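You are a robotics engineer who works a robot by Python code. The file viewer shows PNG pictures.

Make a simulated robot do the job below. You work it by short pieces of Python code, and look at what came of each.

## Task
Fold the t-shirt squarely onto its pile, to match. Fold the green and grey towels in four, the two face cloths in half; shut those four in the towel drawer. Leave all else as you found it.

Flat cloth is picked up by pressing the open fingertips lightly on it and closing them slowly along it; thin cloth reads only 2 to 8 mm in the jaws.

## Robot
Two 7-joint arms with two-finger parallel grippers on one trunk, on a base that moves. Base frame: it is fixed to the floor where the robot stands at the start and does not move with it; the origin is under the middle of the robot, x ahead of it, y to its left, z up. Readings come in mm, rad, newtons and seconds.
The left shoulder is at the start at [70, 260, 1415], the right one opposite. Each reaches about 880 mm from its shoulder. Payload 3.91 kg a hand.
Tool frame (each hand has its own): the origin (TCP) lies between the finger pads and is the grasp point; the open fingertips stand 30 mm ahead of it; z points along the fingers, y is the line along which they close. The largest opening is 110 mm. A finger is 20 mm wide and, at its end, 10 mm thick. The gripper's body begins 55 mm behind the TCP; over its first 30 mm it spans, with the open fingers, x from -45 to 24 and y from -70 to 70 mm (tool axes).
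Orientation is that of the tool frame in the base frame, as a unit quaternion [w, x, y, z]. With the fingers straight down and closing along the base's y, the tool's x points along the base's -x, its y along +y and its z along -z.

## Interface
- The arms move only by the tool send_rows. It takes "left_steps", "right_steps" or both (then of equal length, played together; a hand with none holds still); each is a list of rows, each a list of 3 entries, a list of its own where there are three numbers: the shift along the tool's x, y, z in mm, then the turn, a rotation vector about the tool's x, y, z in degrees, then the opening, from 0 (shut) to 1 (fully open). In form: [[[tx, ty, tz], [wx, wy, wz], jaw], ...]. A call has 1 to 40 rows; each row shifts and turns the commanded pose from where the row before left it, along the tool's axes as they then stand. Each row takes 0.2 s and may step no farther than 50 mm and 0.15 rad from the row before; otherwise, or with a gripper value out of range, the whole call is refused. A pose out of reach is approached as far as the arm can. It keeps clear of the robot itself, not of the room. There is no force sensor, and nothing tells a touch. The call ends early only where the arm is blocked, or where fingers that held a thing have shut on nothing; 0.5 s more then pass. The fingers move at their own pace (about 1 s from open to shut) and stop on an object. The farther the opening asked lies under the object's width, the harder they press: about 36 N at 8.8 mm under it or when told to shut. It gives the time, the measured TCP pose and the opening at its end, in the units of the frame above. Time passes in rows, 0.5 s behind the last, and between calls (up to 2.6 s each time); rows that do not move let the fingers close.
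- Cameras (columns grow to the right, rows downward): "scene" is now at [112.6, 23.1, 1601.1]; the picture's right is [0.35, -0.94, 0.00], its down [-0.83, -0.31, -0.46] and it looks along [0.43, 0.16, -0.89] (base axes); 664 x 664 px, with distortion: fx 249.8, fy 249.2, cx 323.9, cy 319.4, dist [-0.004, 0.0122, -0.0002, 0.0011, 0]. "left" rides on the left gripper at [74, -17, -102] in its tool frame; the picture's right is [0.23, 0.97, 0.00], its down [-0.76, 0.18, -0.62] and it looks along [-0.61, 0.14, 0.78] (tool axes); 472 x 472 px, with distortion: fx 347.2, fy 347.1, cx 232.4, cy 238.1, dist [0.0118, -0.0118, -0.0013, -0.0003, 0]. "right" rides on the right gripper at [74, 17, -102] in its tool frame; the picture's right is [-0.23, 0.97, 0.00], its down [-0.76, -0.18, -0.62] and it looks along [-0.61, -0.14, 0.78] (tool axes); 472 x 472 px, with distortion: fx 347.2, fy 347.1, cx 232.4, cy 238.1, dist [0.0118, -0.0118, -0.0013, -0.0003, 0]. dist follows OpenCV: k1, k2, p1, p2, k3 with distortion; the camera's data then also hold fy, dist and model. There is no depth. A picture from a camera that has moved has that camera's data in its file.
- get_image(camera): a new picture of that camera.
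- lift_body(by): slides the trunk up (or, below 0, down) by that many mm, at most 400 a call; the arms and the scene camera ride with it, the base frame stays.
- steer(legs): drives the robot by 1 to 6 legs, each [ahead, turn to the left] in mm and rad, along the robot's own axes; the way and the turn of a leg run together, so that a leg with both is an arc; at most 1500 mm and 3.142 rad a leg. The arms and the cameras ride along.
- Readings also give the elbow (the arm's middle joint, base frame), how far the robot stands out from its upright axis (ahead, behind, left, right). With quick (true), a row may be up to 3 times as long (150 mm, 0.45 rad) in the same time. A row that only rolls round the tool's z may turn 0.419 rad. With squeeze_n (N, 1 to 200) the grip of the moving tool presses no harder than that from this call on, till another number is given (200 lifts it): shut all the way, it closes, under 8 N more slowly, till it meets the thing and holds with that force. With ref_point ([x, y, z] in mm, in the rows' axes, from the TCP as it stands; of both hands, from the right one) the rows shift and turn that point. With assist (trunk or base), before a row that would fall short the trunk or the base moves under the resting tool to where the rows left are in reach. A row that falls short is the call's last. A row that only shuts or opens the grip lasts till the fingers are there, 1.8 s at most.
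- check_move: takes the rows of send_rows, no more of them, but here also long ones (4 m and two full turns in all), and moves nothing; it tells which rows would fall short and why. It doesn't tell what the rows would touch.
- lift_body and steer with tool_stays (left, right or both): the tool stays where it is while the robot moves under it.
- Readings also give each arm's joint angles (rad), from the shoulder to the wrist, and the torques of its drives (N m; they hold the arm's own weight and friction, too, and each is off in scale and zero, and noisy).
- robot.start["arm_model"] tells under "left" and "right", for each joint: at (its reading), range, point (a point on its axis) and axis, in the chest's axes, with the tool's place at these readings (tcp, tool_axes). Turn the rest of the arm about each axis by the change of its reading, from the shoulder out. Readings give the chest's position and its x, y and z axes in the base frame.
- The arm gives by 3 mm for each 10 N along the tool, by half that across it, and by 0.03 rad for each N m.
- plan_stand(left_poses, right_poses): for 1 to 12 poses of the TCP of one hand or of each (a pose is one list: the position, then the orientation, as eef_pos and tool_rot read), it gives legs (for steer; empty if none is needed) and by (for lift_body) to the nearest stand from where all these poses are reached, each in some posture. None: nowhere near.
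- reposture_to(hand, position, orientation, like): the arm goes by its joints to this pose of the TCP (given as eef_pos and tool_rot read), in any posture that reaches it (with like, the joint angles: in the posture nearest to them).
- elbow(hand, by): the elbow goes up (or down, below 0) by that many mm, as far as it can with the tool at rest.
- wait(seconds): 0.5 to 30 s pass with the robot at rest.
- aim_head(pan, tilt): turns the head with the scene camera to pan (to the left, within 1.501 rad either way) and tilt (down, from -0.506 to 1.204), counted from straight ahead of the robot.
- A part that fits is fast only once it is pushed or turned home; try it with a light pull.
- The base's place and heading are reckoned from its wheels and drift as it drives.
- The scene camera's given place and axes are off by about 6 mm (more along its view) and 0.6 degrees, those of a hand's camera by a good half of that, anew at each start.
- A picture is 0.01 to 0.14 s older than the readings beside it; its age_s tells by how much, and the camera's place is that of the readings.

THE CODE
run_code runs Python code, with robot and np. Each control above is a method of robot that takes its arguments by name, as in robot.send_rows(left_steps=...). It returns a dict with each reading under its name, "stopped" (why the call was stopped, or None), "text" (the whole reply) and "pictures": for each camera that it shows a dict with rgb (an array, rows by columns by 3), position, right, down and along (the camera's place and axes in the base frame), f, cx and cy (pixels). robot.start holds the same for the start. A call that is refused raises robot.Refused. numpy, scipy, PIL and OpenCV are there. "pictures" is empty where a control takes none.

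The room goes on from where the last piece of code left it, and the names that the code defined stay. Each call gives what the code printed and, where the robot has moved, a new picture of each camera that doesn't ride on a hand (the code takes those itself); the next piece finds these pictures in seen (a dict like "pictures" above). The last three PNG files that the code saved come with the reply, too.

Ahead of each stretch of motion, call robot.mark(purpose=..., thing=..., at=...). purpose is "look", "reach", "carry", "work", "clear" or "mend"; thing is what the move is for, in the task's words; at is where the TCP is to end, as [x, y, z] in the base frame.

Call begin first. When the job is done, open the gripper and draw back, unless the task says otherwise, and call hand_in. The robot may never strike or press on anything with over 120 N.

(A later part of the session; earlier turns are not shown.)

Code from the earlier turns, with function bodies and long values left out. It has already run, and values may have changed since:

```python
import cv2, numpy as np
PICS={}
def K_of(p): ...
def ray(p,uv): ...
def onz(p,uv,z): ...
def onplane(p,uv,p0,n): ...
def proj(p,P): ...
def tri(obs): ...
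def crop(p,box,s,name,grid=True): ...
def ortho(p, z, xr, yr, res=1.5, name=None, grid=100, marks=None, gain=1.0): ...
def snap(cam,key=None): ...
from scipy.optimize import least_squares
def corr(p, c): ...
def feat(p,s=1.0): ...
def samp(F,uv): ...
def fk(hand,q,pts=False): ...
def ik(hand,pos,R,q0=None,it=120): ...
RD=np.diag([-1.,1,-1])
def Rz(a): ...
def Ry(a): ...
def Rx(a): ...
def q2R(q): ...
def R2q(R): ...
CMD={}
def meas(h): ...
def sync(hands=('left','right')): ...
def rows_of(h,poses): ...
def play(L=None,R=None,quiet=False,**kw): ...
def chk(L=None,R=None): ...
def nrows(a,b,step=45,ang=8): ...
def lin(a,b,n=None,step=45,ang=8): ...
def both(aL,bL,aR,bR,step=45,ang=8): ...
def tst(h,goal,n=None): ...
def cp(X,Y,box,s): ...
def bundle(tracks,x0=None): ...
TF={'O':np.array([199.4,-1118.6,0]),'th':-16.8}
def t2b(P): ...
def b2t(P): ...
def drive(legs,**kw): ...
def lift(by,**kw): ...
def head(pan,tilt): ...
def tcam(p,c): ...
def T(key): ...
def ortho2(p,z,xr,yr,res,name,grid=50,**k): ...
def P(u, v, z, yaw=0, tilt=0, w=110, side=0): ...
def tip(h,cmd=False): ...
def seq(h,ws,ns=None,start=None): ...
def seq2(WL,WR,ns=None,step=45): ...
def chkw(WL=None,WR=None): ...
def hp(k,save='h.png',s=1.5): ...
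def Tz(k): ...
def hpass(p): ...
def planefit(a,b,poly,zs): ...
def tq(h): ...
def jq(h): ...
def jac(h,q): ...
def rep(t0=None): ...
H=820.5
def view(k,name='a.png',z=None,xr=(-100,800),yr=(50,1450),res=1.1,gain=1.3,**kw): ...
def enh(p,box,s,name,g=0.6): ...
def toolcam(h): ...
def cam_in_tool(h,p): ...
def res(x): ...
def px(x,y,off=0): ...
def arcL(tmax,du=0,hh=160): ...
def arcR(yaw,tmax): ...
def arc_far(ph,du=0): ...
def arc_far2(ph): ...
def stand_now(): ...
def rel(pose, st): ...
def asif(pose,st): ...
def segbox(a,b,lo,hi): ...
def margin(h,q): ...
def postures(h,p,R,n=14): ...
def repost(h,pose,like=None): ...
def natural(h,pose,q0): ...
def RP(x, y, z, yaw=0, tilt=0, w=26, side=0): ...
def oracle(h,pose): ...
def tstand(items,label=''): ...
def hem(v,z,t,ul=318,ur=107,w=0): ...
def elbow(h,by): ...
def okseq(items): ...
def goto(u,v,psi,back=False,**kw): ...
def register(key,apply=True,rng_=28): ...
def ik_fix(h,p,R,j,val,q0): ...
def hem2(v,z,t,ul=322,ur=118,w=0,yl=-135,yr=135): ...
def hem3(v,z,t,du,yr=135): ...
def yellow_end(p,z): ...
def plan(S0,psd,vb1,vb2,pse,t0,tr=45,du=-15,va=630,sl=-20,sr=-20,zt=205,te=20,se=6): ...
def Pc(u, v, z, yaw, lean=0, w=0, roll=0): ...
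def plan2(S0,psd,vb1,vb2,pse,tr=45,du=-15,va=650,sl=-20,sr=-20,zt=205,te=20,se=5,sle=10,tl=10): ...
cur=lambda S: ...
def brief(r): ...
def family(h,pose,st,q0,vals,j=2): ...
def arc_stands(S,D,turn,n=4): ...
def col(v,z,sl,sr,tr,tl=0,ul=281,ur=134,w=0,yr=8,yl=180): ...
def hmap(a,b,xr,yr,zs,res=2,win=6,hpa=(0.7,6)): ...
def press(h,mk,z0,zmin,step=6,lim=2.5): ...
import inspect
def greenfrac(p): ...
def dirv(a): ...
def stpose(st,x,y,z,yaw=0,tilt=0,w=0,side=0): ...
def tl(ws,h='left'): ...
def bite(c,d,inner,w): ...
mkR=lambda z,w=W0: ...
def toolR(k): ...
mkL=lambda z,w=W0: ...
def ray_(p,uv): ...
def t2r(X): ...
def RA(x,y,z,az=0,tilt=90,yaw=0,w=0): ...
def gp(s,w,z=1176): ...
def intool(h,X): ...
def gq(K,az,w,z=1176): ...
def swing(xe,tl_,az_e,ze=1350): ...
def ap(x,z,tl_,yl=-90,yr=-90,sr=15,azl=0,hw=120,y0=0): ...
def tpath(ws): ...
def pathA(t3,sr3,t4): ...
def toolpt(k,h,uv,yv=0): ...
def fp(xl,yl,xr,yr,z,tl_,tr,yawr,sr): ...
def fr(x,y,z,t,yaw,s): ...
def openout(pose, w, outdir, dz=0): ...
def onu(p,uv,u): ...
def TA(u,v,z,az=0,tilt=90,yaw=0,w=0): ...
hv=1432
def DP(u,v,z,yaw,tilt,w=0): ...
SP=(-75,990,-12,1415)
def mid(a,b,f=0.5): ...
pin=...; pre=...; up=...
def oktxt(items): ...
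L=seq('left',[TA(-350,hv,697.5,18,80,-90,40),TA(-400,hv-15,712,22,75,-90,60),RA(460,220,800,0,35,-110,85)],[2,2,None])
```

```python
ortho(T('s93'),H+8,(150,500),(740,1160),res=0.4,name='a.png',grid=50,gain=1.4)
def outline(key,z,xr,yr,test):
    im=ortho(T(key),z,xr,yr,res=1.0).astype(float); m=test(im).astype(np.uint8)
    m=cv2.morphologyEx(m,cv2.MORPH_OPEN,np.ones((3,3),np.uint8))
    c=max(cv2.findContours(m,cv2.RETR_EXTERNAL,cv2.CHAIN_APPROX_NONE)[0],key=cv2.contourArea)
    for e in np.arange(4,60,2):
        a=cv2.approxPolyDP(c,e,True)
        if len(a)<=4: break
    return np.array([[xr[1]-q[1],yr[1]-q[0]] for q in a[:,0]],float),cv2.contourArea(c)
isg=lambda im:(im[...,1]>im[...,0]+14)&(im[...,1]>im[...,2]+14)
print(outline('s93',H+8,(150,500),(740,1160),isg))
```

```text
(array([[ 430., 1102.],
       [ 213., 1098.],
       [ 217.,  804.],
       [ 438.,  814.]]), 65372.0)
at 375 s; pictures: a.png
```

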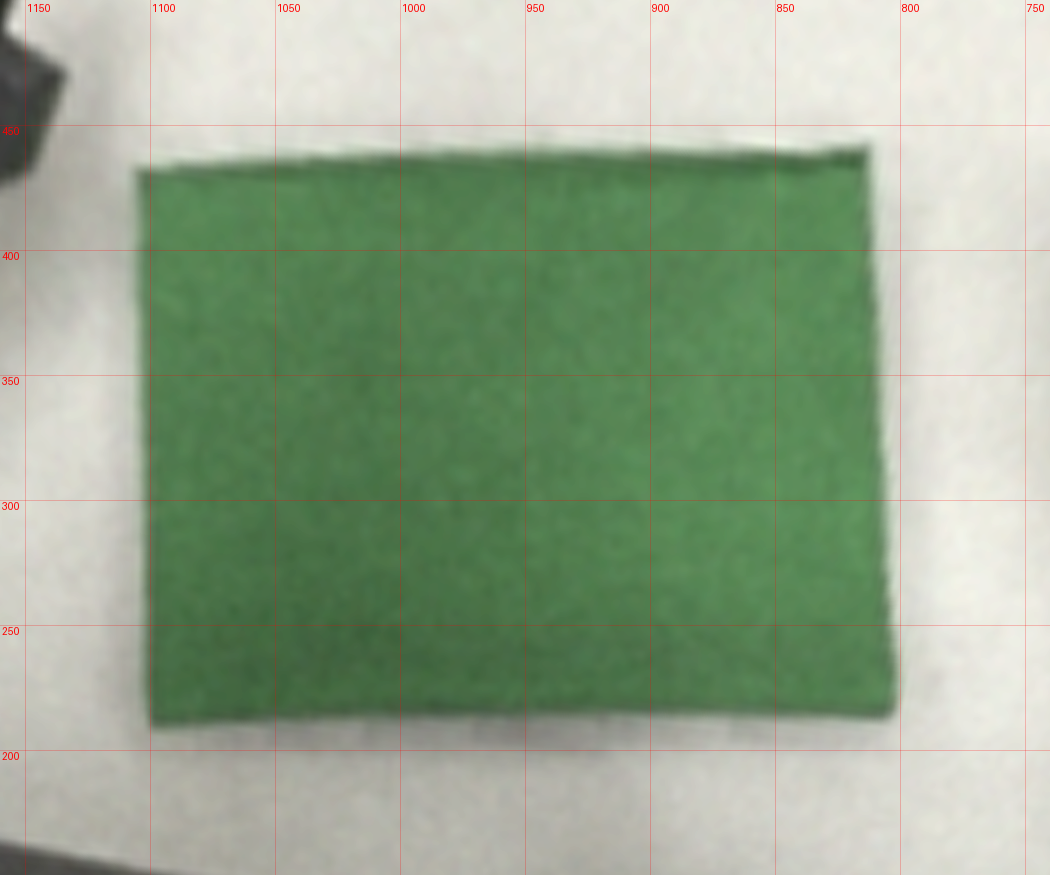

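```python
S=stand_now(); SD=(-404,1019,48,1250)
qh=[1.292,-0.021,-1.81,1.817,-1.234,-0.367,2.407]
for nm,pose,st in [('pre',P(250,948,H+45,2,0,80),S),('up',P(250,948,H+185,2,10,0),S),('lay0',P(-20,1355,780,90,20,0),SD),('lay1',P(-155,1355,622,90,25,0),SD)]:
    print(nm,rel(pose,st)[0].round()); family('right',pose,st,qh,[-2.2,-1.9,-1.6,-1.3,-1.0,-0.6])
```

```text
pre [ 338.   23. -520.]
   [ 1.25 -0.16 -2.2   1.55 -0.95 -0.27  2.98] 20.5 elbow z 1282
   [ 1.07 -0.09 -1.9   1.54 -1.27 -0.48  2.98] 0.0 elbow z 1228
   [ 0.88 -0.02 -1.6   1.49 -1.45 -0.67  2.81] 9.1 elbow z 1175
   [ 0.67  0.05 -1.3   1.48 -1.45 -0.89  2.51] 34.2 elbow z 1122
   [ 0.44  0.01 -1.    1.46 -1.45 -1.2   2.22] 46.1 elbow z 1080
   [ 0.05 -0.18 -0.6   1.65 -0.51 -1.82  0.88] 0.0 elbow z 1047
up [ 333.   22. -380.]
   [ 1.58 -0.01 -2.2   2.03 -0.74 -0.39  2.98] 76.2 elbow z 1401
   [ 1.39  0.02 -1.9   1.94 -1.14 -0.38  2.98] 65.9 elbow z 1337
   [ 1.17  0.07 -1.6   1.92 -1.45 -0.49  2.98] 59.2 elbow z 1265
   [ 0.87  0.23 -1.3   2.02 -1.45 -0.71  2.79] 87.3 elbow z 1179
   [ 0.45  0.19 -1.    2.04 -1.45 -1.19  2.37] 106.3 elbow z 1083
   [-0.02 -0.22 -0.6   2.09 -0.54 -1.99  0.82] 26.4 elbow z 1050
lay0 [ 500.  -53. -442.]
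   [ 1.47 -0.16 -2.2   1.43 -1.23 -0.23  2.49] 0.0 elbow z 1196
   [ 1.32 -0.07 -1.9   1.37 -1.45 -0.44  2.35] 3.8 elbow z 1146
   [ 1.15  0.07 -1.6   1.36 -1.45 -0.65  2.1 ] 37.8 elbow z 1093
   [ 0.95  0.1  -1.3   1.32 -1.45 -0.94  1.84] 59.0 elbow z 1036
   [ 0.76  0.02 -1.    1.23 -1.45 -1.33  1.58] 64.7 elbow z 987
   [ 0.41 -0.09 -0.6   1.54 -0.55 -1.93  0.37] 0.0 elbow z 917
lay1 [ 408.   49. -601.]
   [ 0.96 -0.38 -2.2   0.92 -1.15 -0.56  2.31] 23.8 elbow z 1040
   [ 0.83 -0.38 -1.9   0.73 -1.21 -0.82  2.04] 8.9 elbow z 1014
   [ 0.73 -0.36 -1.6   0.66 -1.14 -1.1   1.76] 0.0 elbow z 994
   [ 0.57 -0.25 -1.3   0.85 -0.82 -1.43  1.29] 0.0 elbow z 953
   [ 0.47 -0.21 -1.    0.98 -0.76 -1.57  1.01] 34.4 elbow z 933
   [ 0.4  -0.3  -0.6   1.01 -1.45 -1.87  1.41] 74.4 elbow z 932
at 375 s; pictures: none, as the robot has not moved
```

```python
pose=P(270,850,H+120,175,0,80)
q=natural('right',pose,[1.2,0.0,-1.9,1.7,-1.2,-0.45,-0.1])
family('right',pose,S,q,[-2.2,-2.0,-1.8,-1.6])
```

```text
right [ 377.  -69. -445.] [ 1.28  0.15 -1.88  1.87 -1.31 -0.38  0.03] 0.0 [ 430. -289. -116.]
   [ 1.49  0.04 -2.2   1.9  -0.99 -0.27  0.12] 0.0 elbow z 1367
   [ 1.36  0.12 -2.    1.88 -1.2  -0.33  0.06] 0.0 elbow z 1324
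   [ 1.23  0.17 -1.8   1.86 -1.39 -0.41  0.02] 0.0 elbow z 1282
   [ 1.09  0.26 -1.6   1.85 -1.45 -0.47 -0.14] 20.1 elbow z 1242
at 375 s; pictures: none, as the robot has not moved
```

```python
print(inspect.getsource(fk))
def ch2t(p,st=None):
    st=st or stand_now(); return Rz(st[2])@np.array(p)+np.array([st[0],st[1],st[3]])
qa=np.array(jq('right')); qb=np.array([1.36,0.12,-2.0,1.88,-1.2,-0.33,0.06])
for f in np.linspace(0,1,6):
    o=fk('right',qa+(qb-qa)*f); print(round(f,1),ch2t(o[0]+30*o[1][:,2]).round(),ch2t(o[2][3]).round())
```

```text
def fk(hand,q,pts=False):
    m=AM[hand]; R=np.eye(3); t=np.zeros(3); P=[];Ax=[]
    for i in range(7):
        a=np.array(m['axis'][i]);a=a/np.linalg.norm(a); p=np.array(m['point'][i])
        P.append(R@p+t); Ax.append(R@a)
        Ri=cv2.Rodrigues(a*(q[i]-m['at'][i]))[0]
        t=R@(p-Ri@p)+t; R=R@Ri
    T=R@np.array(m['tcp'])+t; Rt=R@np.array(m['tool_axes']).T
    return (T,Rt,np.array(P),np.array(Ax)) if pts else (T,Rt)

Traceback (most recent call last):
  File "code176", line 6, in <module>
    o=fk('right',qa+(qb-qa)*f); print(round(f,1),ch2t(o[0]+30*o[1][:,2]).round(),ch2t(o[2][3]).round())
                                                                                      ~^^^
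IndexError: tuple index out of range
at 375 s; pictures: none, as the robot has not moved
```

```python
for f in np.linspace(0,1,6):
    o=fk('right',qa+(qb-qa)*f,True); print(round(f,1),ch2t(o[0]+30*o[1][:,2]).round(),ch2t(o[2][3]).round())
print(tip('left'))
```

```text
0.0 [ 377.  664. 1115.] [ -10.  687. 1042.]
0.2 [ 447.  851. 1204.] [  79.  677. 1069.]
0.4 [ 407. 1026. 1224.] [ 155.  667. 1114.]
0.6 [ 319. 1106. 1143.] [ 216.  657. 1173.]
0.8 [ 263. 1041. 1014.] [ 261.  646. 1244.]
1.0 [269. 849. 940.] [ 289.  634. 1324.]
[ 409.333 1122.498  975.071]
at 375 s; pictures: none, as the robot has not moved
```

```python
try:
    repost('right',pose,like=qb)
    WL=[P(412,954,H+45,-178,0,84)];WR=[P(252,948,H+45,182,0,84)]
    L,R=seq2(WL,WR)
    if 'short' not in chk(L,R)['text']:
        play(L,R); hp('94')
except robot.Refused as e: print(e)
```

```text
t=379.0 stopped=None
 left: pos [906.1, -151.2, 999.2] err [0.7, -0.2, -0.4] w 84.6 elbow [620.0, 106.0, 1039.0] q [-0.08, 0.166, -0.131, 2.201, -0.546, -1.475, -1.169]
 right: pos [712.3, -383.6, 970.3] err [0.0, 0.0, 0.0] w 60.5 elbow [670.0, -600.0, 1316.0] q [1.34, 0.147, -1.97, 1.902, -1.23, -0.358, 0.063]
 base [408.2, -149.5, -0.473] chest z 1414.4 out [510.0, 280.0, 380.0, 360.0]
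left hand would fall short: row 9 (row 9: the arm would meet the robot's body; short by 22.0 mm and 0.122 rad; another posture of the arm reaches the last pose; with assist the robot looks for a place from which the rows are in reach)
at 379 s; pictures: scene
```

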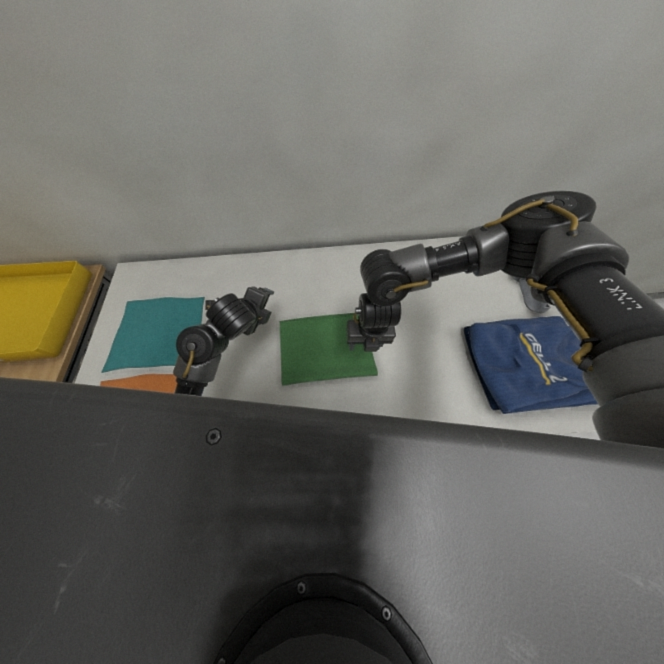

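```python
for ws in ([P(412,1000,H+70,-170,10,84),P(412,954,H+45,-178,0,84)],[P(412,1000,H+60,-170,10,84),P(412,954,H+30,-178,0,84),P(412,954,H+5,-178,0,84)],[P(405,1000,H+60,-170,10,84),P(405,954,H+30,-178,0,84),P(405,954,H+5,-178,0,84)]):
    L=seq('left',ws); chk(L,None)
    L,R=seq2(ws,[P(252,920,H+70,182,0,84)]+[P(252,948,b2t(w[0])[2]-30,182,0,84) for w in ws[1:]]); chk(L,R)
print(stand_now())
```

```text
left hand would fall short: row 9 (row 9: the arm would meet the robot's body; short by 9.0 mm and 0.035 rad; another posture of the arm reaches the last pose; with assist the robot looks for a place from which the rows are in reach)
left hand would fall short: row 9 (row 9: the arm would meet the robot's body; short by 9.0 mm and 0.035 rad; another posture of the arm reaches the last pose; with assist the robot looks for a place from which the rows are in reach)
every row is in reach
every row is in reach
left hand would fall short: row 9 (row 9: the arm would meet the robot's body; short by 15.0 mm and 0.052 rad; another posture of the arm reaches the last pose; with assist the robot looks for a place from which the rows are in reach)
left hand would fall short: row 9 (row 9: the arm would meet the robot's body; short by 15.0 mm and 0.052 rad; another posture of the arm reaches the last pose; with assist the robot looks for a place from which the rows are in reach)
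(np.float64(-86.29898021830977), np.float64(991.7707672472258), np.float64(-11.260471472513476), 1414.4)
at 379 s; pictures: scene
```

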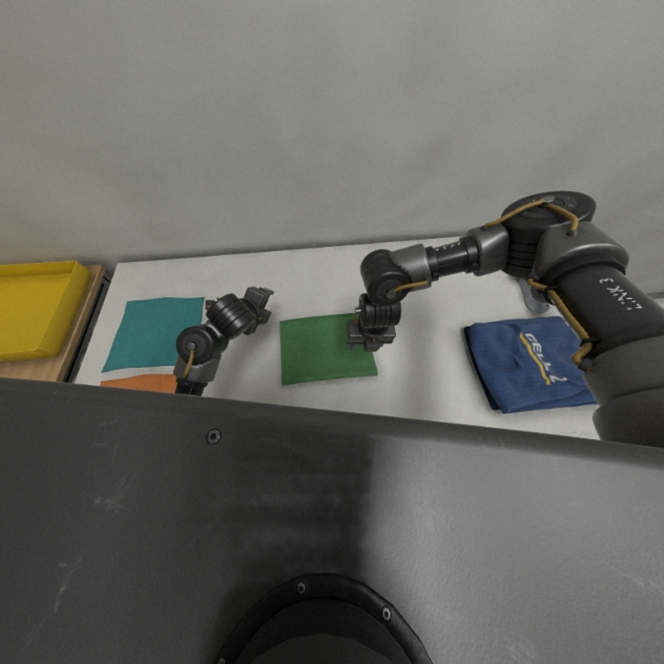

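```python
poseL=P(412,1020,H+100,-175,0,84)
for pose_ in (poseL,P(412,954,H+5,-178,0,84)):
    family('left',pose_,S,[1.2,0.0,-1.9,1.4,-1.2,-0.4,0.0],[-2.2,-2.0,-1.8,-1.6,-1.3]); print()
```

```text
[ 1.47  0.19 -2.2   1.58 -0.92 -0.11  0.11] 0.0 elbow z 1360
   [ 1.37  0.25 -2.    1.56 -1.09 -0.19  0.02] 0.0 elbow z 1328
   [ 1.26  0.28 -1.8   1.53 -1.24 -0.28 -0.06] 0.0 elbow z 1296
   [ 1.15  0.3  -1.6   1.49 -1.38 -0.38 -0.12] 0.0 elbow z 1265
   [ 0.97  0.35 -1.3   1.48 -1.45 -0.54 -0.29] 21.6 elbow z 1216

   [ 1.23 -0.03 -2.2   1.11 -0.88 -0.06 -0.11] 0.0 elbow z 1273
   [ 1.15  0.01 -2.    1.07 -1.   -0.17 -0.24] 0.0 elbow z 1251
   [ 1.08  0.04 -1.8   1.03 -1.1  -0.3  -0.36] 0.0 elbow z 1229
   [ 1.    0.06 -1.6   1.   -1.18 -0.44 -0.48] 0.0 elbow z 1208
   [ 0.88  0.06 -1.3   0.95 -1.27 -0.67 -0.65] 0.0 elbow z 1179
at 379 s; pictures: none, as the robot has not moved
```

```python
try:
    repost('left',poseL,like=[1.3,0.26,-1.88,1.54,-1.18,-0.25,0.0])
    WL=[P(412,954,H+40,-178,0,84)];WR=[P(252,948,H+40,182,0,84)]
    L,R=seq2(WL,WR)
    if 'short' not in chk(L,R)['text']:
        play(L,R); hp('94')
except robot.Refused as e: print(e)
```

```text
t=382.4 stopped=None
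 left: pos [895.2, -257.9, 950.2] err [0.0, 0.0, 0.0] w 84.6 elbow [943.0, -49.0, 1311.0] q [1.312, 0.258, -1.895, 1.546, -1.169, -0.241, -0.007]
 right: pos [712.2, -383.6, 970.0] err [-0.1, 0.0, -0.3] w 60.5 elbow [670.0, -600.0, 1316.0] q [1.339, 0.145, -1.97, 1.899, -1.229, -0.36, 0.061]
 base [408.2, -149.5, -0.473] chest z 1415.4 out [570.0, 280.0, 400.0, 360.0]
every row is in reach
t=383.5 stopped=None
 left: pos [877.3, -321.2, 890.3] err [0.0, 0.7, -0.2] w 84.6 elbow [899.0, -118.0, 1270.0] q [1.206, 0.042, -1.944, 1.194, -1.082, -0.202, -0.171]
 right: pos [721.9, -283.7, 890.5] err [0.2, 0.3, 0.0] w 84.6 elbow [690.0, -495.0, 1255.0] q [1.164, -0.129, -2.059, 1.559, -1.136, -0.391, -0.099]
 base [408.2, -149.5, -0.473] chest z 1415.1 out [590.0, 280.0, 330.0, 320.0]
 ** left joints allow a turn about the tool's z of : [3.142, -3.491]
 ** right joints allow a turn about the tool's z of : [3.142, -3.142]
at 384 s; pictures: scene, h.png
```

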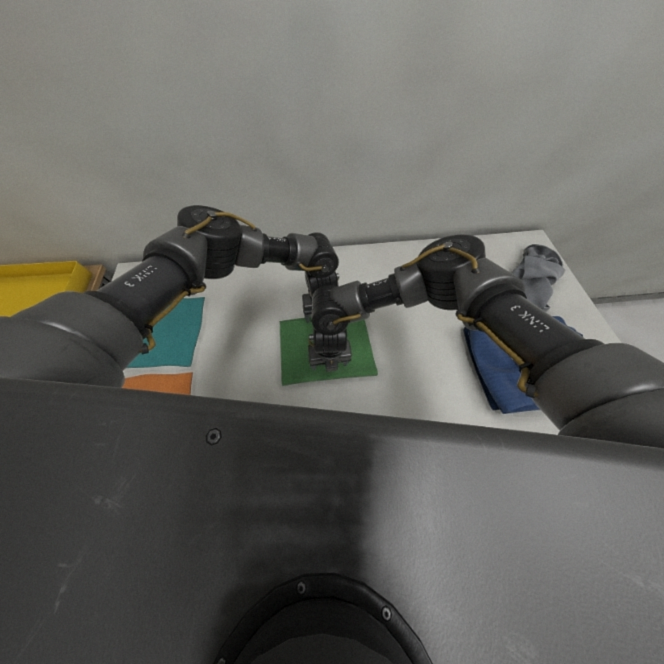

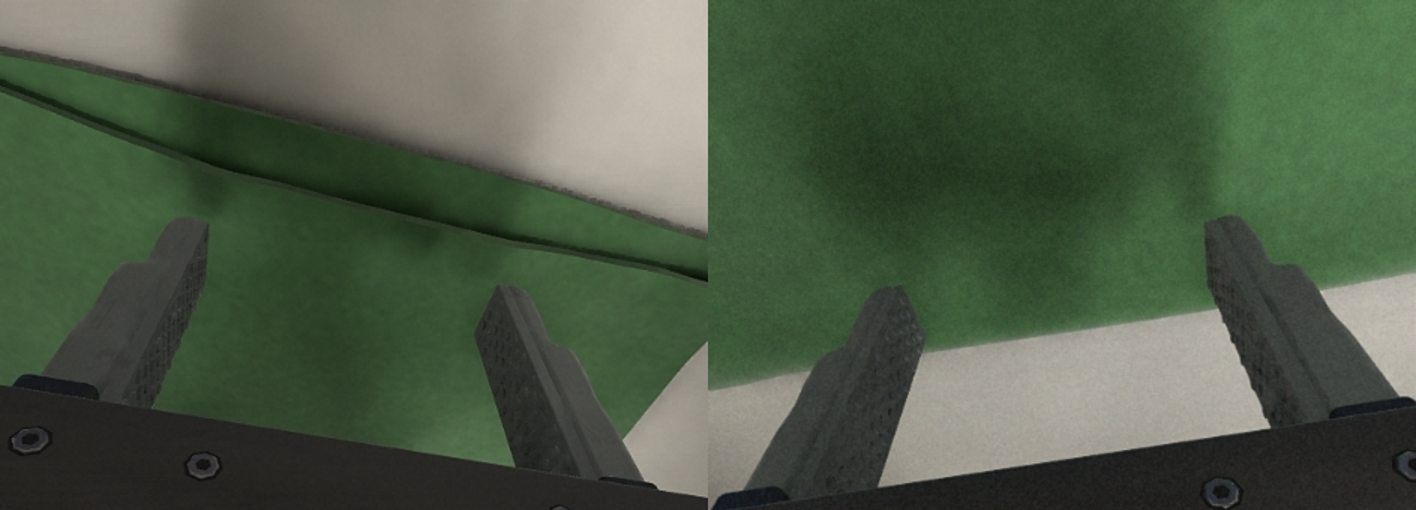

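```python
for q in [(10,88),(220,170),(370,205),(510,242),(700,280)]: print('top',onz(T('l94'),px(*q),H+7)[0].round(1))
for q in [(10,53),(220,103),(370,141),(510,181),(700,237)]: print('low',onz(T('l94'),px(*q),H+4)[0].round(1))
for q in [(715,388),(1060,332),(1400,276)]: print('crease',onz(T('r94'),px(*q,708),H+14)[0].round(1))
def links(h):
    o=fk(h,np.array(jq(h)),True); return np.array([ch2t(p) for p in o[2]]+[ch2t(o[0])])
print(links('left').round(),links('right').round())
```

```text
top [ 429.7 1063.7  827.5]
top [ 421.7 1001.7  827.5]
top [423.1 951.8 827.5]
top [422.8 900.3 827.5]
top [426.9 825.6 827.5]
low [ 438.4 1064.1  824.5]
low [ 440.8 1004.3  824.5]
low [442.  957.3 824.5]
low [441.8 908.8 824.5]
low [440.8 834.5 824.5]
crease [ 212.2 1096.   834.5]
crease [213.  955.2 834.5]
crease [213.7 837.1 834.5]
[[  19. 1162. 1415.]
 [  33. 1233. 1415.]
 [ 138. 1217. 1375.]
 [ 374. 1152. 1270.]
 [ 424.  953. 1156.]
 [ 408.  950. 1080.]
 [ 408.  950. 1025.]
 [ 408.  950.  890.]] [[ -55.  794. 1415.]
 [ -69.  723. 1415.]
 [  36.  717. 1371.]
 [ 275.  732. 1255.]
 [ 280.  942. 1152.]
 [ 250.  944. 1081.]
 [ 250.  944. 1026.]
 [ 249.  944.  891.]]
at 384 s; pictures: none, as the robot has not moved
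```

```python
mL=lambda z,w=84:P(404,954,z,-178,0,w); mR=lambda z,w=84:P(246,948,z,182,0,w)
L,R=seq2([mL(H+18),mL(H+5)],[mR(H+20),mR(H+5)],[1,2])
if 'short' not in chk(L,R)['text']:
    play(L,R,quiet=True); rep(); hp('95'); print(meas('left')[1][2],meas('right')[1][2])
```

```text
every row is in reach
left cmd [404.  954.  825.5] err [-0.5  0.   2.1] w 84.6 tq [21.21 -3.11  4.7  -0.08  0.38 -0.2   0.01]
right cmd [246.  948.  825.5] err [-0.7 -0.2  1.7] w 84.2 tq [20.23 -3.13  6.54  3.03  0.19  0.07  0.03]
[ 0.004 -0.    -1.   ] [-0.006  0.003 -1.   ]
at 385 s; pictures: scene, h.png
```

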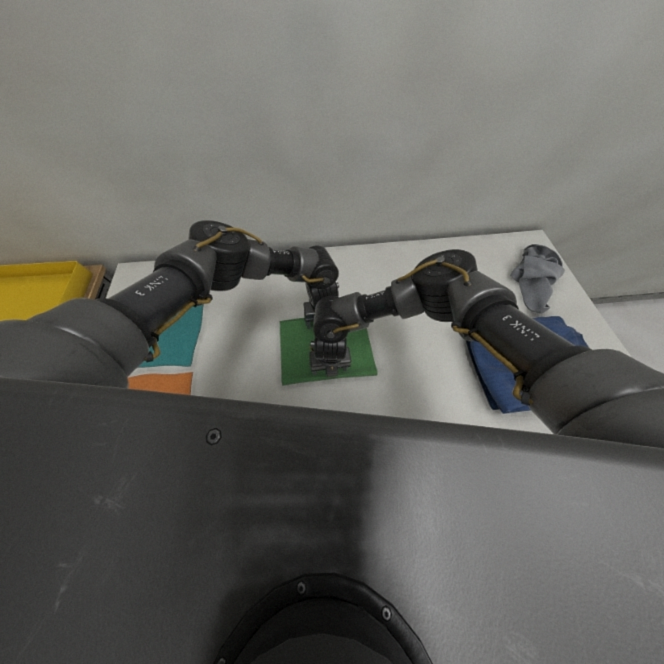

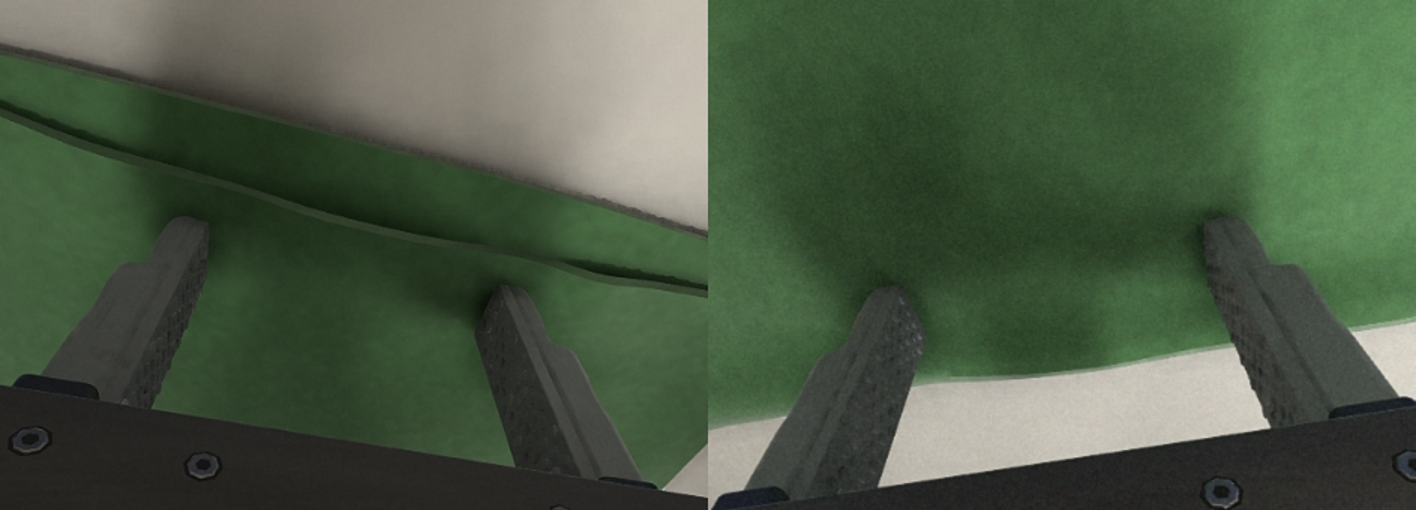

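```python
robot.mark(purpose='work',thing='green towel',at=[float(x) for x in mL(H+5)[0]])
L,R=seq2([mL(H+4.5,45)],[mR(H+4.3,45)],[6])
play(L,R,quiet=True); rep(); hp('96')
```

```text
left cmd [404. 954. 825.] err [-0.2 -0.4  2. ] w 45.0 tq [20.81 -2.03  4.26  0.14  0.25 -0.23  0.03]
right cmd [246.  948.  824.8] err [-1.   0.4  2. ] w 44.6 tq [19.61 -3.47  6.2   2.53  0.01  0.01  0.01]
at 387 s; pictures: scene, h.png
```

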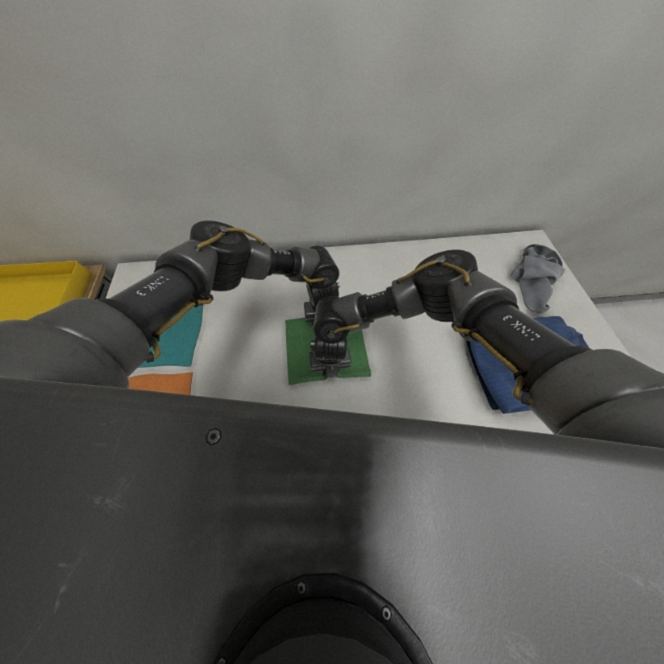

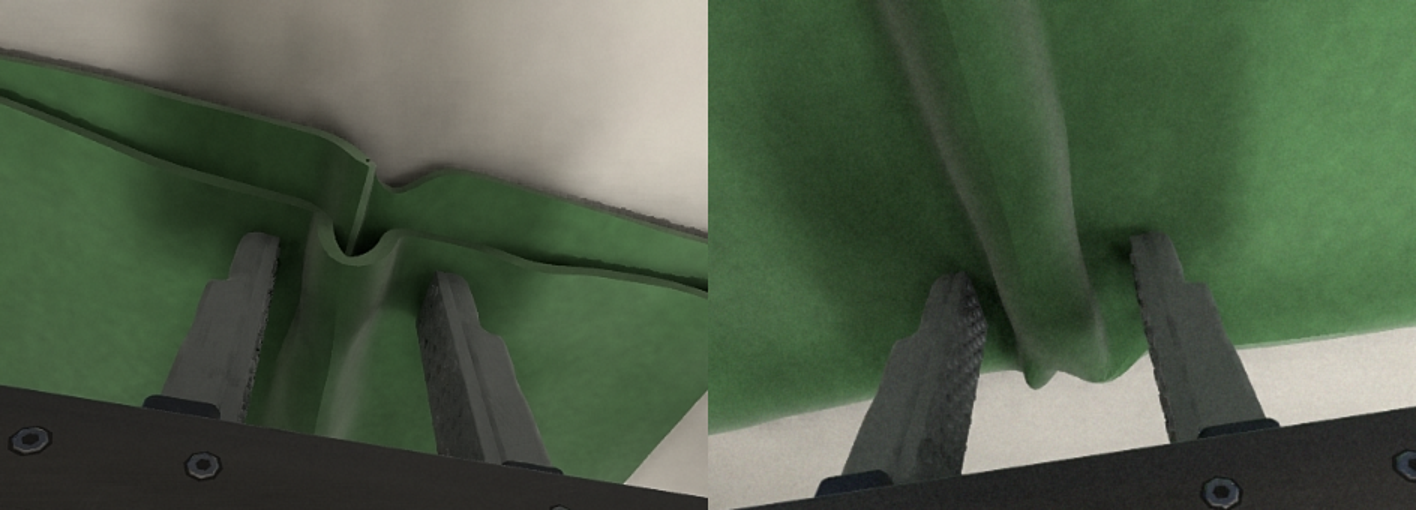

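```python
L,R=seq2([mL(H+4.5,8),mL(H+4.5,0),mL(H+4.5,0)],[mR(H+4.3,8),mR(H+4.3,0),mR(H+4.3,0)],[6,1,2])
play(L,R,quiet=True); rep(); hp('97')
```

```text
left cmd [404. 954. 825.] err [-0.5  0.4  3.8] w 9.4 tq [19.95 -1.63  3.9   0.13  0.66 -0.3   0.13]
right cmd [246.  948.  824.8] err [-0.7  0.7  2.5] w 11.2 tq [19.1  -3.05  6.02  2.59  0.07  0.26 -0.07]
at 390 s; pictures: scene, h.png
```

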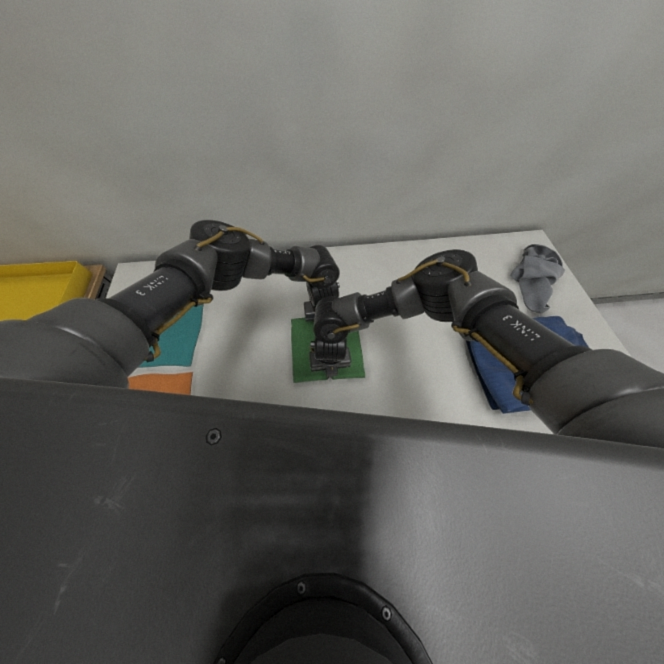

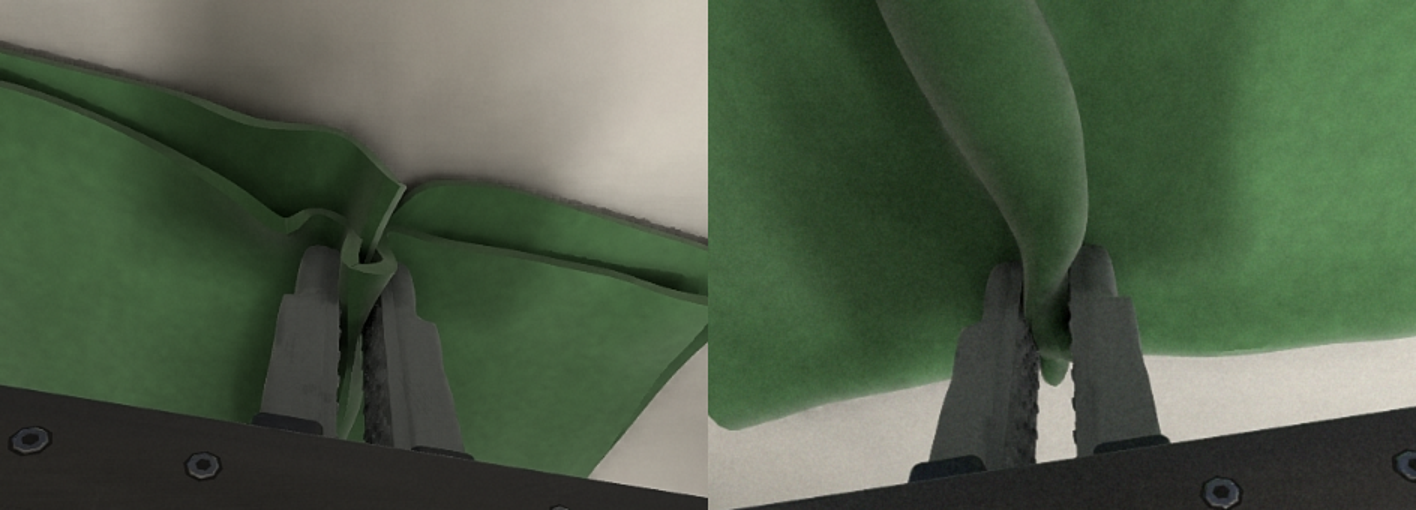

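```python
def pair(u,v,z,phi,tilt=0,w=0,sp=158,yl=-180,yr=180):
    # table frame: phi = direction from the right hand to the left; tilt: fingertips toward phi-90
    d=dirv(phi); out=[]
    for s,y in ((1,yl),(-1,yr)):
        R=Rz(TF['th']+phi)@Rx(-tilt)@Rz(y)@RD; c=np.array([u,v])+s*d*sp/2
        out.append((t2b([c[0],c[1],z])-30*R[:,2],R,w/110))
    return out
print([np.abs(a[1]-CMD[h][1]).max().round(3) for a,h in zip(pair(325,951,H+4.5,2.2),('left','right'))], b2t(pair(0,0,0,90,30)[0][0]))
ws=[pair(325,951,H+40,2.2),pair(328,950,H+110,5),pair(345,935,H+185,25)]
WL=[a for a,b in ws];WR=[b for a,b in ws]; L,R=seq2(WL,WR,[2,3,4])
if 'short' not in chk(L,R)['text']:
    robot.mark(purpose='carry',thing='green towel',at=[float(x) for x in t2b([-155,1437,640])])
    play(L,R); hp('98'); PICS['s98']=snap('scene'); enh(PICS['s98'],(260,260,400,390),7,'a.png',0.7)
```

```text
[np.float64(0.003), np.float64(0.003)] [-15.     79.     25.981]
every row is in reach
t=392.7 stopped=None
 left: pos [885.0, -309.9, 1034.8] err [-0.6, -0.6, -0.7] w 8.6 elbow [940.0, -97.1, 1381.0] q [1.515, 0.14, -1.902, 1.588, -1.236, -0.058, 0.499]
 right: pos [729.7, -335.0, 1035.7] err [0.1, -0.6, 0.2] w 10.1 elbow [708.0, -551.0, 1385.0] q [1.529, -0.012, -1.958, 1.96, -1.227, -0.18, -0.25]
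 base [408.2, -149.5, -0.473] chest z 1412.3 out [570.0, 280.0, 350.0, 320.0]
 ** left joints allow a turn about the tool's z of : [3.665, -2.443]
 ** right joints allow a turn about the tool's z of : [3.316, -2.793]
at 394 s; pictures: scene, h.png, a.png
```

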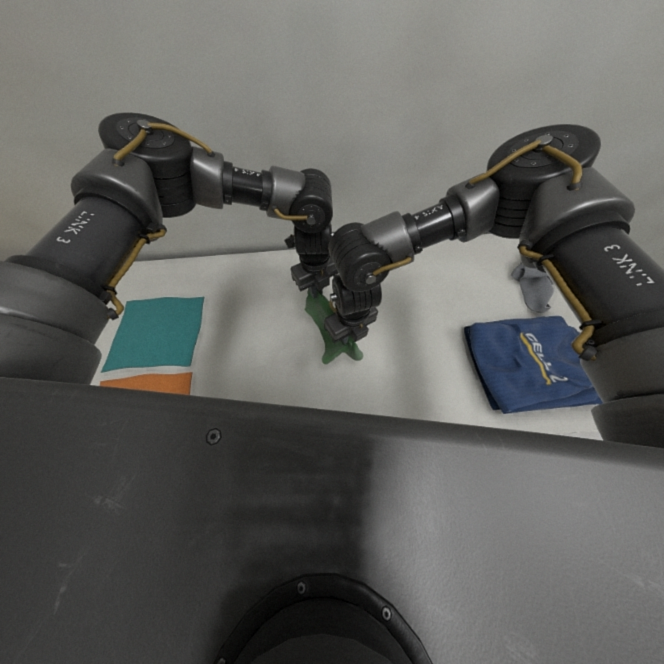

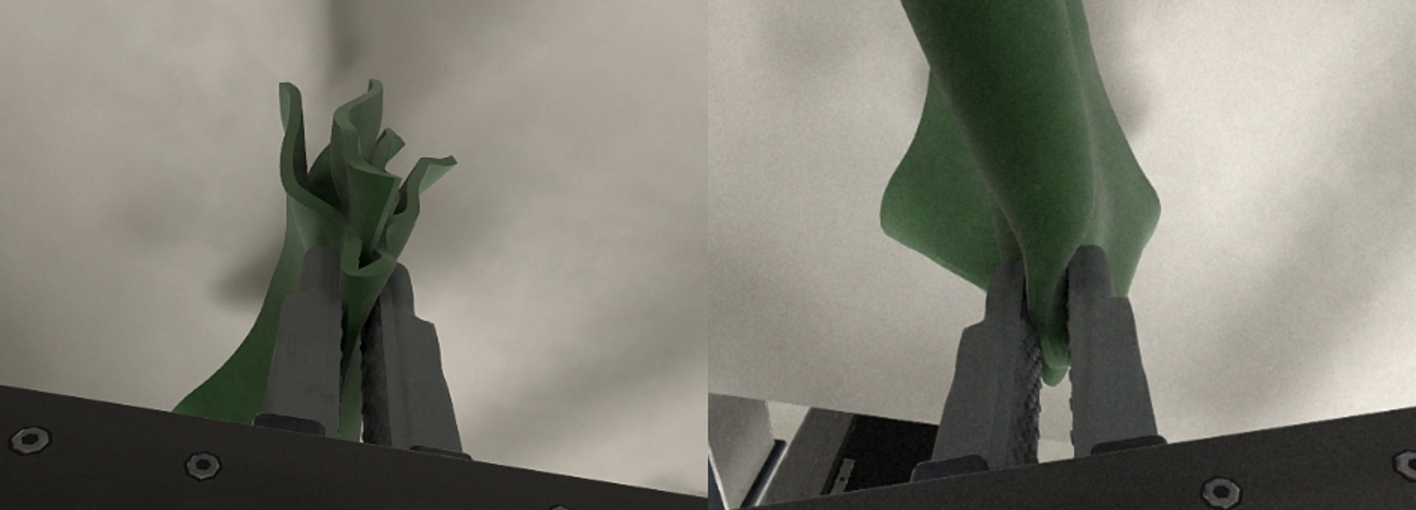

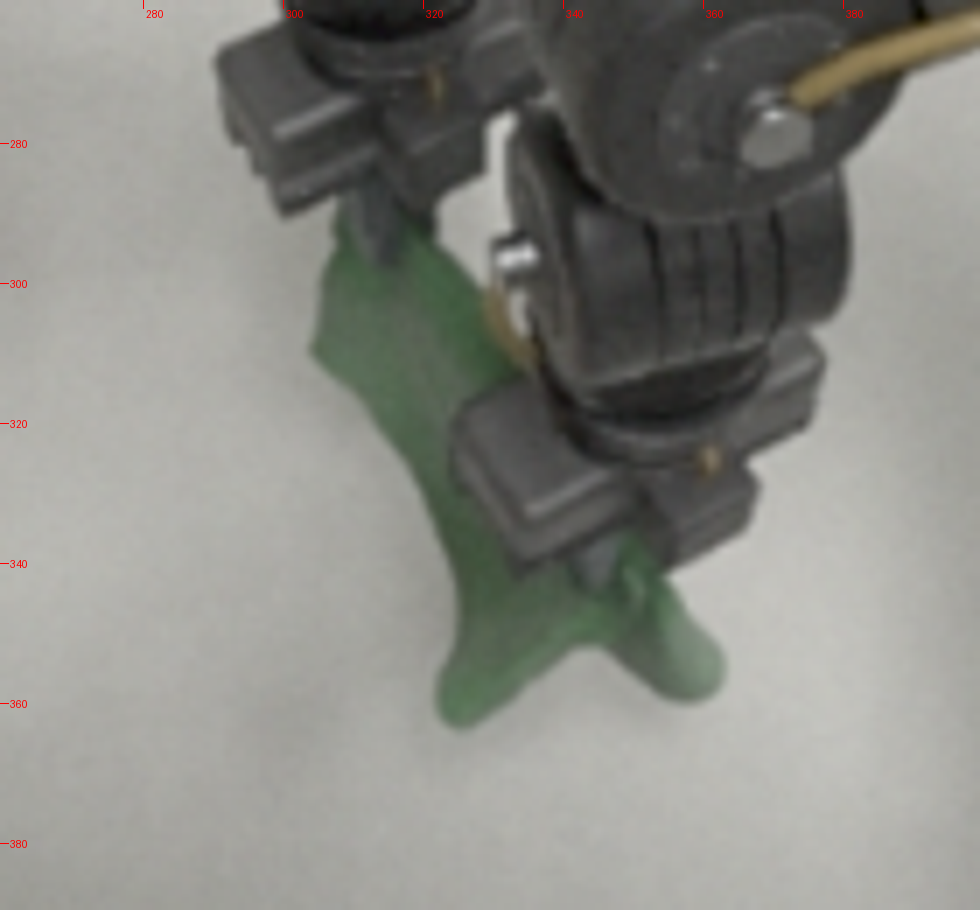

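```python
def layitems(SD,vc=1440):
    return [tuple(pair(u,vc,z,90,t))+(SD,) for u,z,t in ((-110,830,15),(-30,790,38),(-20,765,40),(-60,720,40),(-110,670,35),(-155,625,25))]
for SD in [(-404,1019,48,1250),(-404,1019,52,1230),(-400,1080,46,1250),(-440,1100,42,1250),(-440,1100,42,1210)]:
    print(SD,oktxt(layitems(SD)))
```

```text
(-404, 1019, 48, 1250) rrow 4, 5, 6 (row 4: joint 2, 5 at its end ; short by 41.0 mm and 0.017 rad
(-404, 1019, 52, 1230) rrow 4, 5, 6 (row 4: joint 2, 5 at its end ; short by 10.0 mm and 0.0 rad
(-400, 1080, 46, 1250) rrow 4, 5, 6 (row 4: joint 2, 5 at its end ; short by 48.0 mm and 0.0 rad
(-440, 1100, 42, 1250) rrow 4, 5, 6 (row 4: the arm would meet the robot's body; short by 6.0 mm and 0.0 rad
(-440, 1100, 42, 1210) rrow 4, 5, 6 (row 4: joint 2, 5 at its end ; short by 11.0 mm and 0.017 rad
at 397 s; pictures: scene
```

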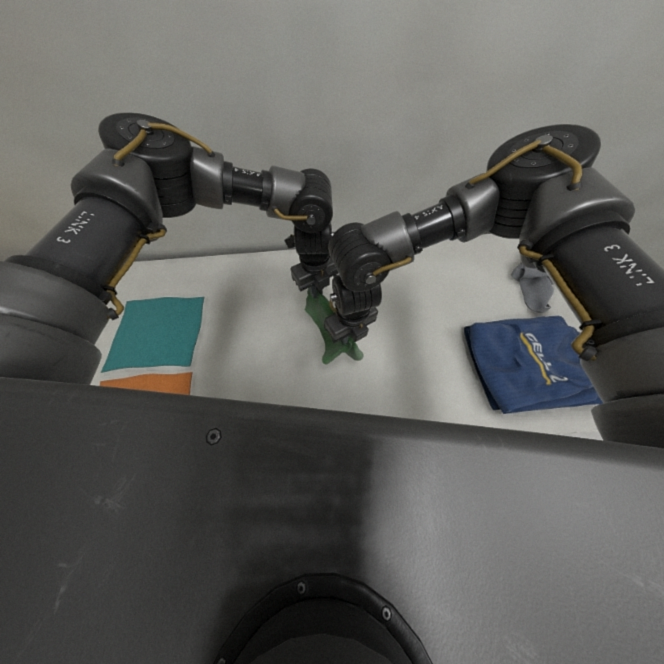

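```python
for SD in [(-404,1019,57,1230),(-404,1019,61,1230),(-400,1070,54,1220),(-440,1090,50,1220),(-440,1090,54,1220),(-404,1019,57,1190)]:
    print(SD,oktxt(layitems(SD)))
```

```text
(-404, 1019, 57, 1230) OK
(-404, 1019, 61, 1230) OK
(-400, 1070, 54, 1220) rrow 5 (row 5: the arm would meet the robot's body; short by 26.0 mm and 0.035 rad
(-440, 1090, 50, 1220) OK
(-440, 1090, 54, 1220) OK
(-404, 1019, 57, 1190) OK
at 400 s; pictures: scene
```

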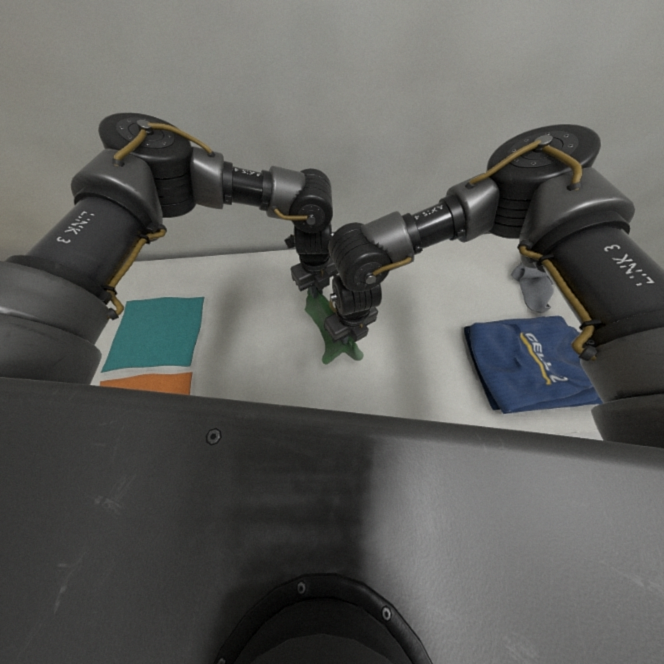

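```python
drive([[-325,float(np.radians(12))],[0,float(np.radians(58))]])
PICS['s99']=snap('scene'); register('s99',apply=False); print(stand_now()); rep()
enh(PICS['s99'],(200,200,460,420),4.5,'a.png',0.6)
```

```text
t=407.9 stopped=None
 left: pos [414.9, 366.7, 1035.3] err [0.0, 0.0, 0.0] w 8.3 elbow [233.0, 489.0, 1381.0] q [1.513, 0.138, -1.899, 1.588, -1.239, -0.061, 0.508]
 right: pos [386.7, 212.0, 1035.6] err [0.0, 0.0, 0.0] w 9.4 elbow [584.0, 120.0, 1385.0] q [1.529, -0.014, -1.958, 1.96, -1.225, -0.18, -0.257]
 base [102.3, -23.0, 0.762] chest z 1412.6 out [570.0, 280.0, 350.0, 320.0]
 base in table frame [-415. 1030.] 59.5
register [  0.   -13.76 -14.73] {'far': (0, 0.0), 'right': (0, 0.0), 'left': (2, 0.0)}
(np.float64(-415.11195297321837), np.float64(1029.9687900766826), np.float64(59.49981622614319), 1412.6)
left cmd [-220.9 1490.2 1005.3] err [0. 0. 0.] w 8.3 tq [24.94  0.12  7.14 -0.77  0.05 -0.22  0.19]
right cmd [-205.6 1333.6 1005.6] err [0. 0. 0.] w 9.4 tq [24.69 -0.42  8.51  1.73 -0.06 -0.06 -0.19]
at 408 s; pictures: scene, a.png
```

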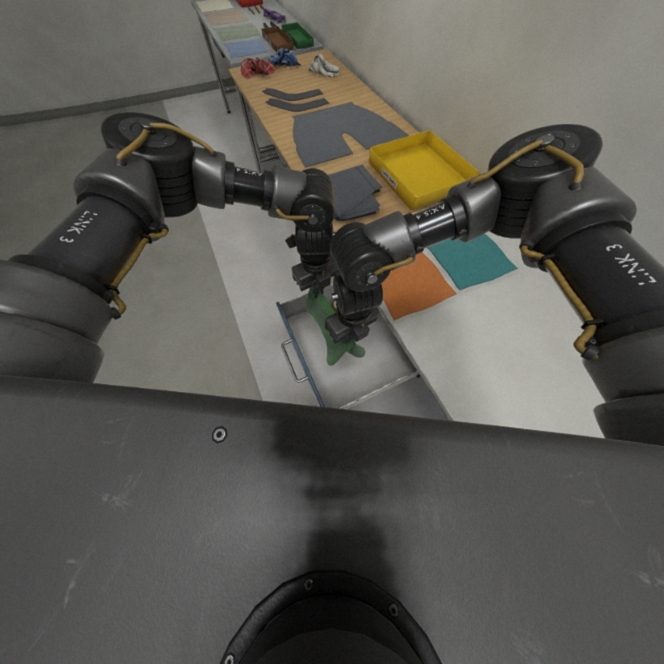

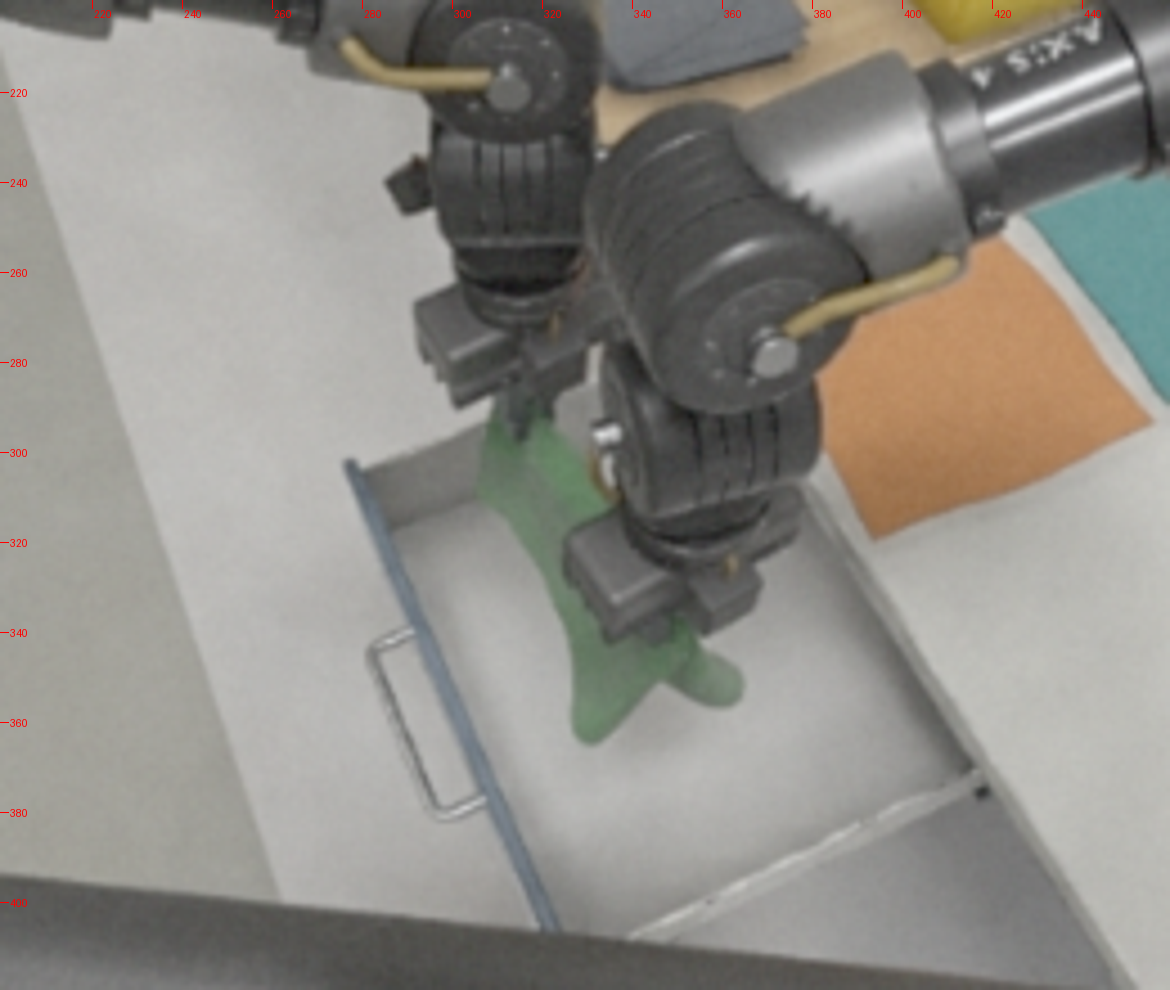

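```python
p=T('s99')
obs=np.array([onz(p,(282,344),700.5)[0][:2],onz(p,(297.5,380.5),700.5)[0][:2],onz(p,(277,302),746)[0][:2],onz(p,(393.5,319.5),H+3)[0][:2],onz(p,(455.5,293),H+3)[0][:2]])
ref=np.array([[-363,1516],[-362,1358.5],[-320,1671.5],[23,1388],[285,1387]],float)
print(obs.round(),(obs-ref).round())
def refit(obs,ref,apply=True):
    c=obs.mean(0); 
    s=least_squares(lambda x:((obs-c)@Rz(x[2])[:2,:2].T+c+x[:2]-ref).ravel(),np.zeros(3)); x=s.x; print('fit',x.round(2),np.abs(s.fun).max().round(1))
    if apply:
        old0=Rz(-x[2])[:2,:2]@(-c-x[:2])+c; TF['O']=t2b([old0[0],old0[1],0]); TF['th']-=x[2]
refit(obs,ref); print(stand_now(),tip('left'),tip('right'))
n=stand_now(); print(oktxt(layitems((n[0],n[1],n[2],1225))))
```

```text
[[-367. 1520.]
 [-365. 1364.]
 [-323. 1677.]
 [  17. 1390.]
 [ 279. 1388.]] [[-4.  4.]
 [-3.  6.]
 [-3.  6.]
 [-6.  2.]
 [-6.  1.]]
fit [ 4.49 -3.65  0.41] 1.8
(np.float64(-407.4520286298717), np.float64(1024.4306741100827), np.float64(59.914024985131405), 1412.6) [-216.594 1486.019 1005.3  ] [-200.182 1329.559 1005.6  ]
OK
at 410 s; pictures: scene
```

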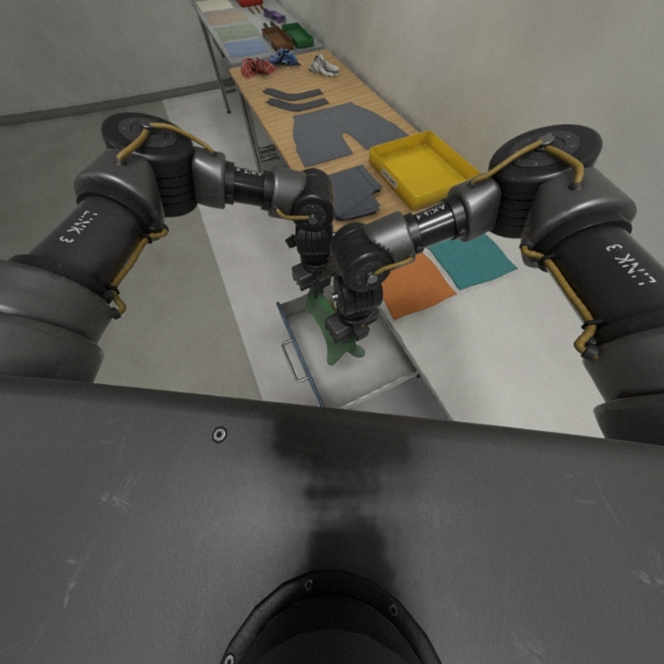

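```python
lift(-187)
ws=[pair(-120,1432,795,90,18),pair(-15,1440,755,90,38),pair(-45,1440,718,90,40),pair(-75,1440,692,90,39)]
WL=[a for a,b in ws];WR=[b for a,b in ws]; L,R=seq2(WL,WR,[3,3,1,1])
if 'short' not in chk(L,R)['text']:
    play(L,R); hp('100'); PICS['s100']=snap('scene'); enh(PICS['s100'],(280,230,460,390),6,'a.png',0.6)
```

```text
t=412.6 stopped=None
 left: pos [414.5, 366.5, 849.0] err [0.0, 0.0, 0.0] w 8.3 elbow [233.0, 489.0, 1194.0] q [1.517, 0.138, -1.897, 1.592, -1.241, -0.059, 0.511]
 right: pos [386.4, 211.7, 849.2] err [0.0, 0.0, 0.0] w 9.4 elbow [584.0, 120.0, 1199.0] q [1.534, -0.014, -1.96, 1.962, -1.223, -0.176, -0.255]
 base [102.3, -23.0, 0.762] chest z 1224.8 out [570.0, 280.0, 350.0, 320.0]
every row is in reach
t=416.0 stopped=None
 left: pos [542.5, 364.4, 715.0] err [0.7, 0.4, -0.3] w 7.9 elbow [195.0, 468.0, 1053.0] q [1.127, 0.168, -1.948, 1.157, -0.298, -0.155, -0.173]
 right: pos [497.3, 212.9, 715.4] err [-0.2, 0.6, 0.1] w 8.3 elbow [463.0, 168.0, 1096.0] q [1.26, -0.361, -2.463, 1.269, -1.41, -0.283, -0.239]
 base [102.3, -23.0, 0.762] chest z 1225.2 out [630.0, 280.0, 380.0, 330.0]
 ** left joints allow a turn about the tool's z of : [3.316, -4.712]
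 ** right joints allow a turn about the tool's z of : [3.142, -2.793]
at 416 s; pictures: scene, h.png, a.png
```

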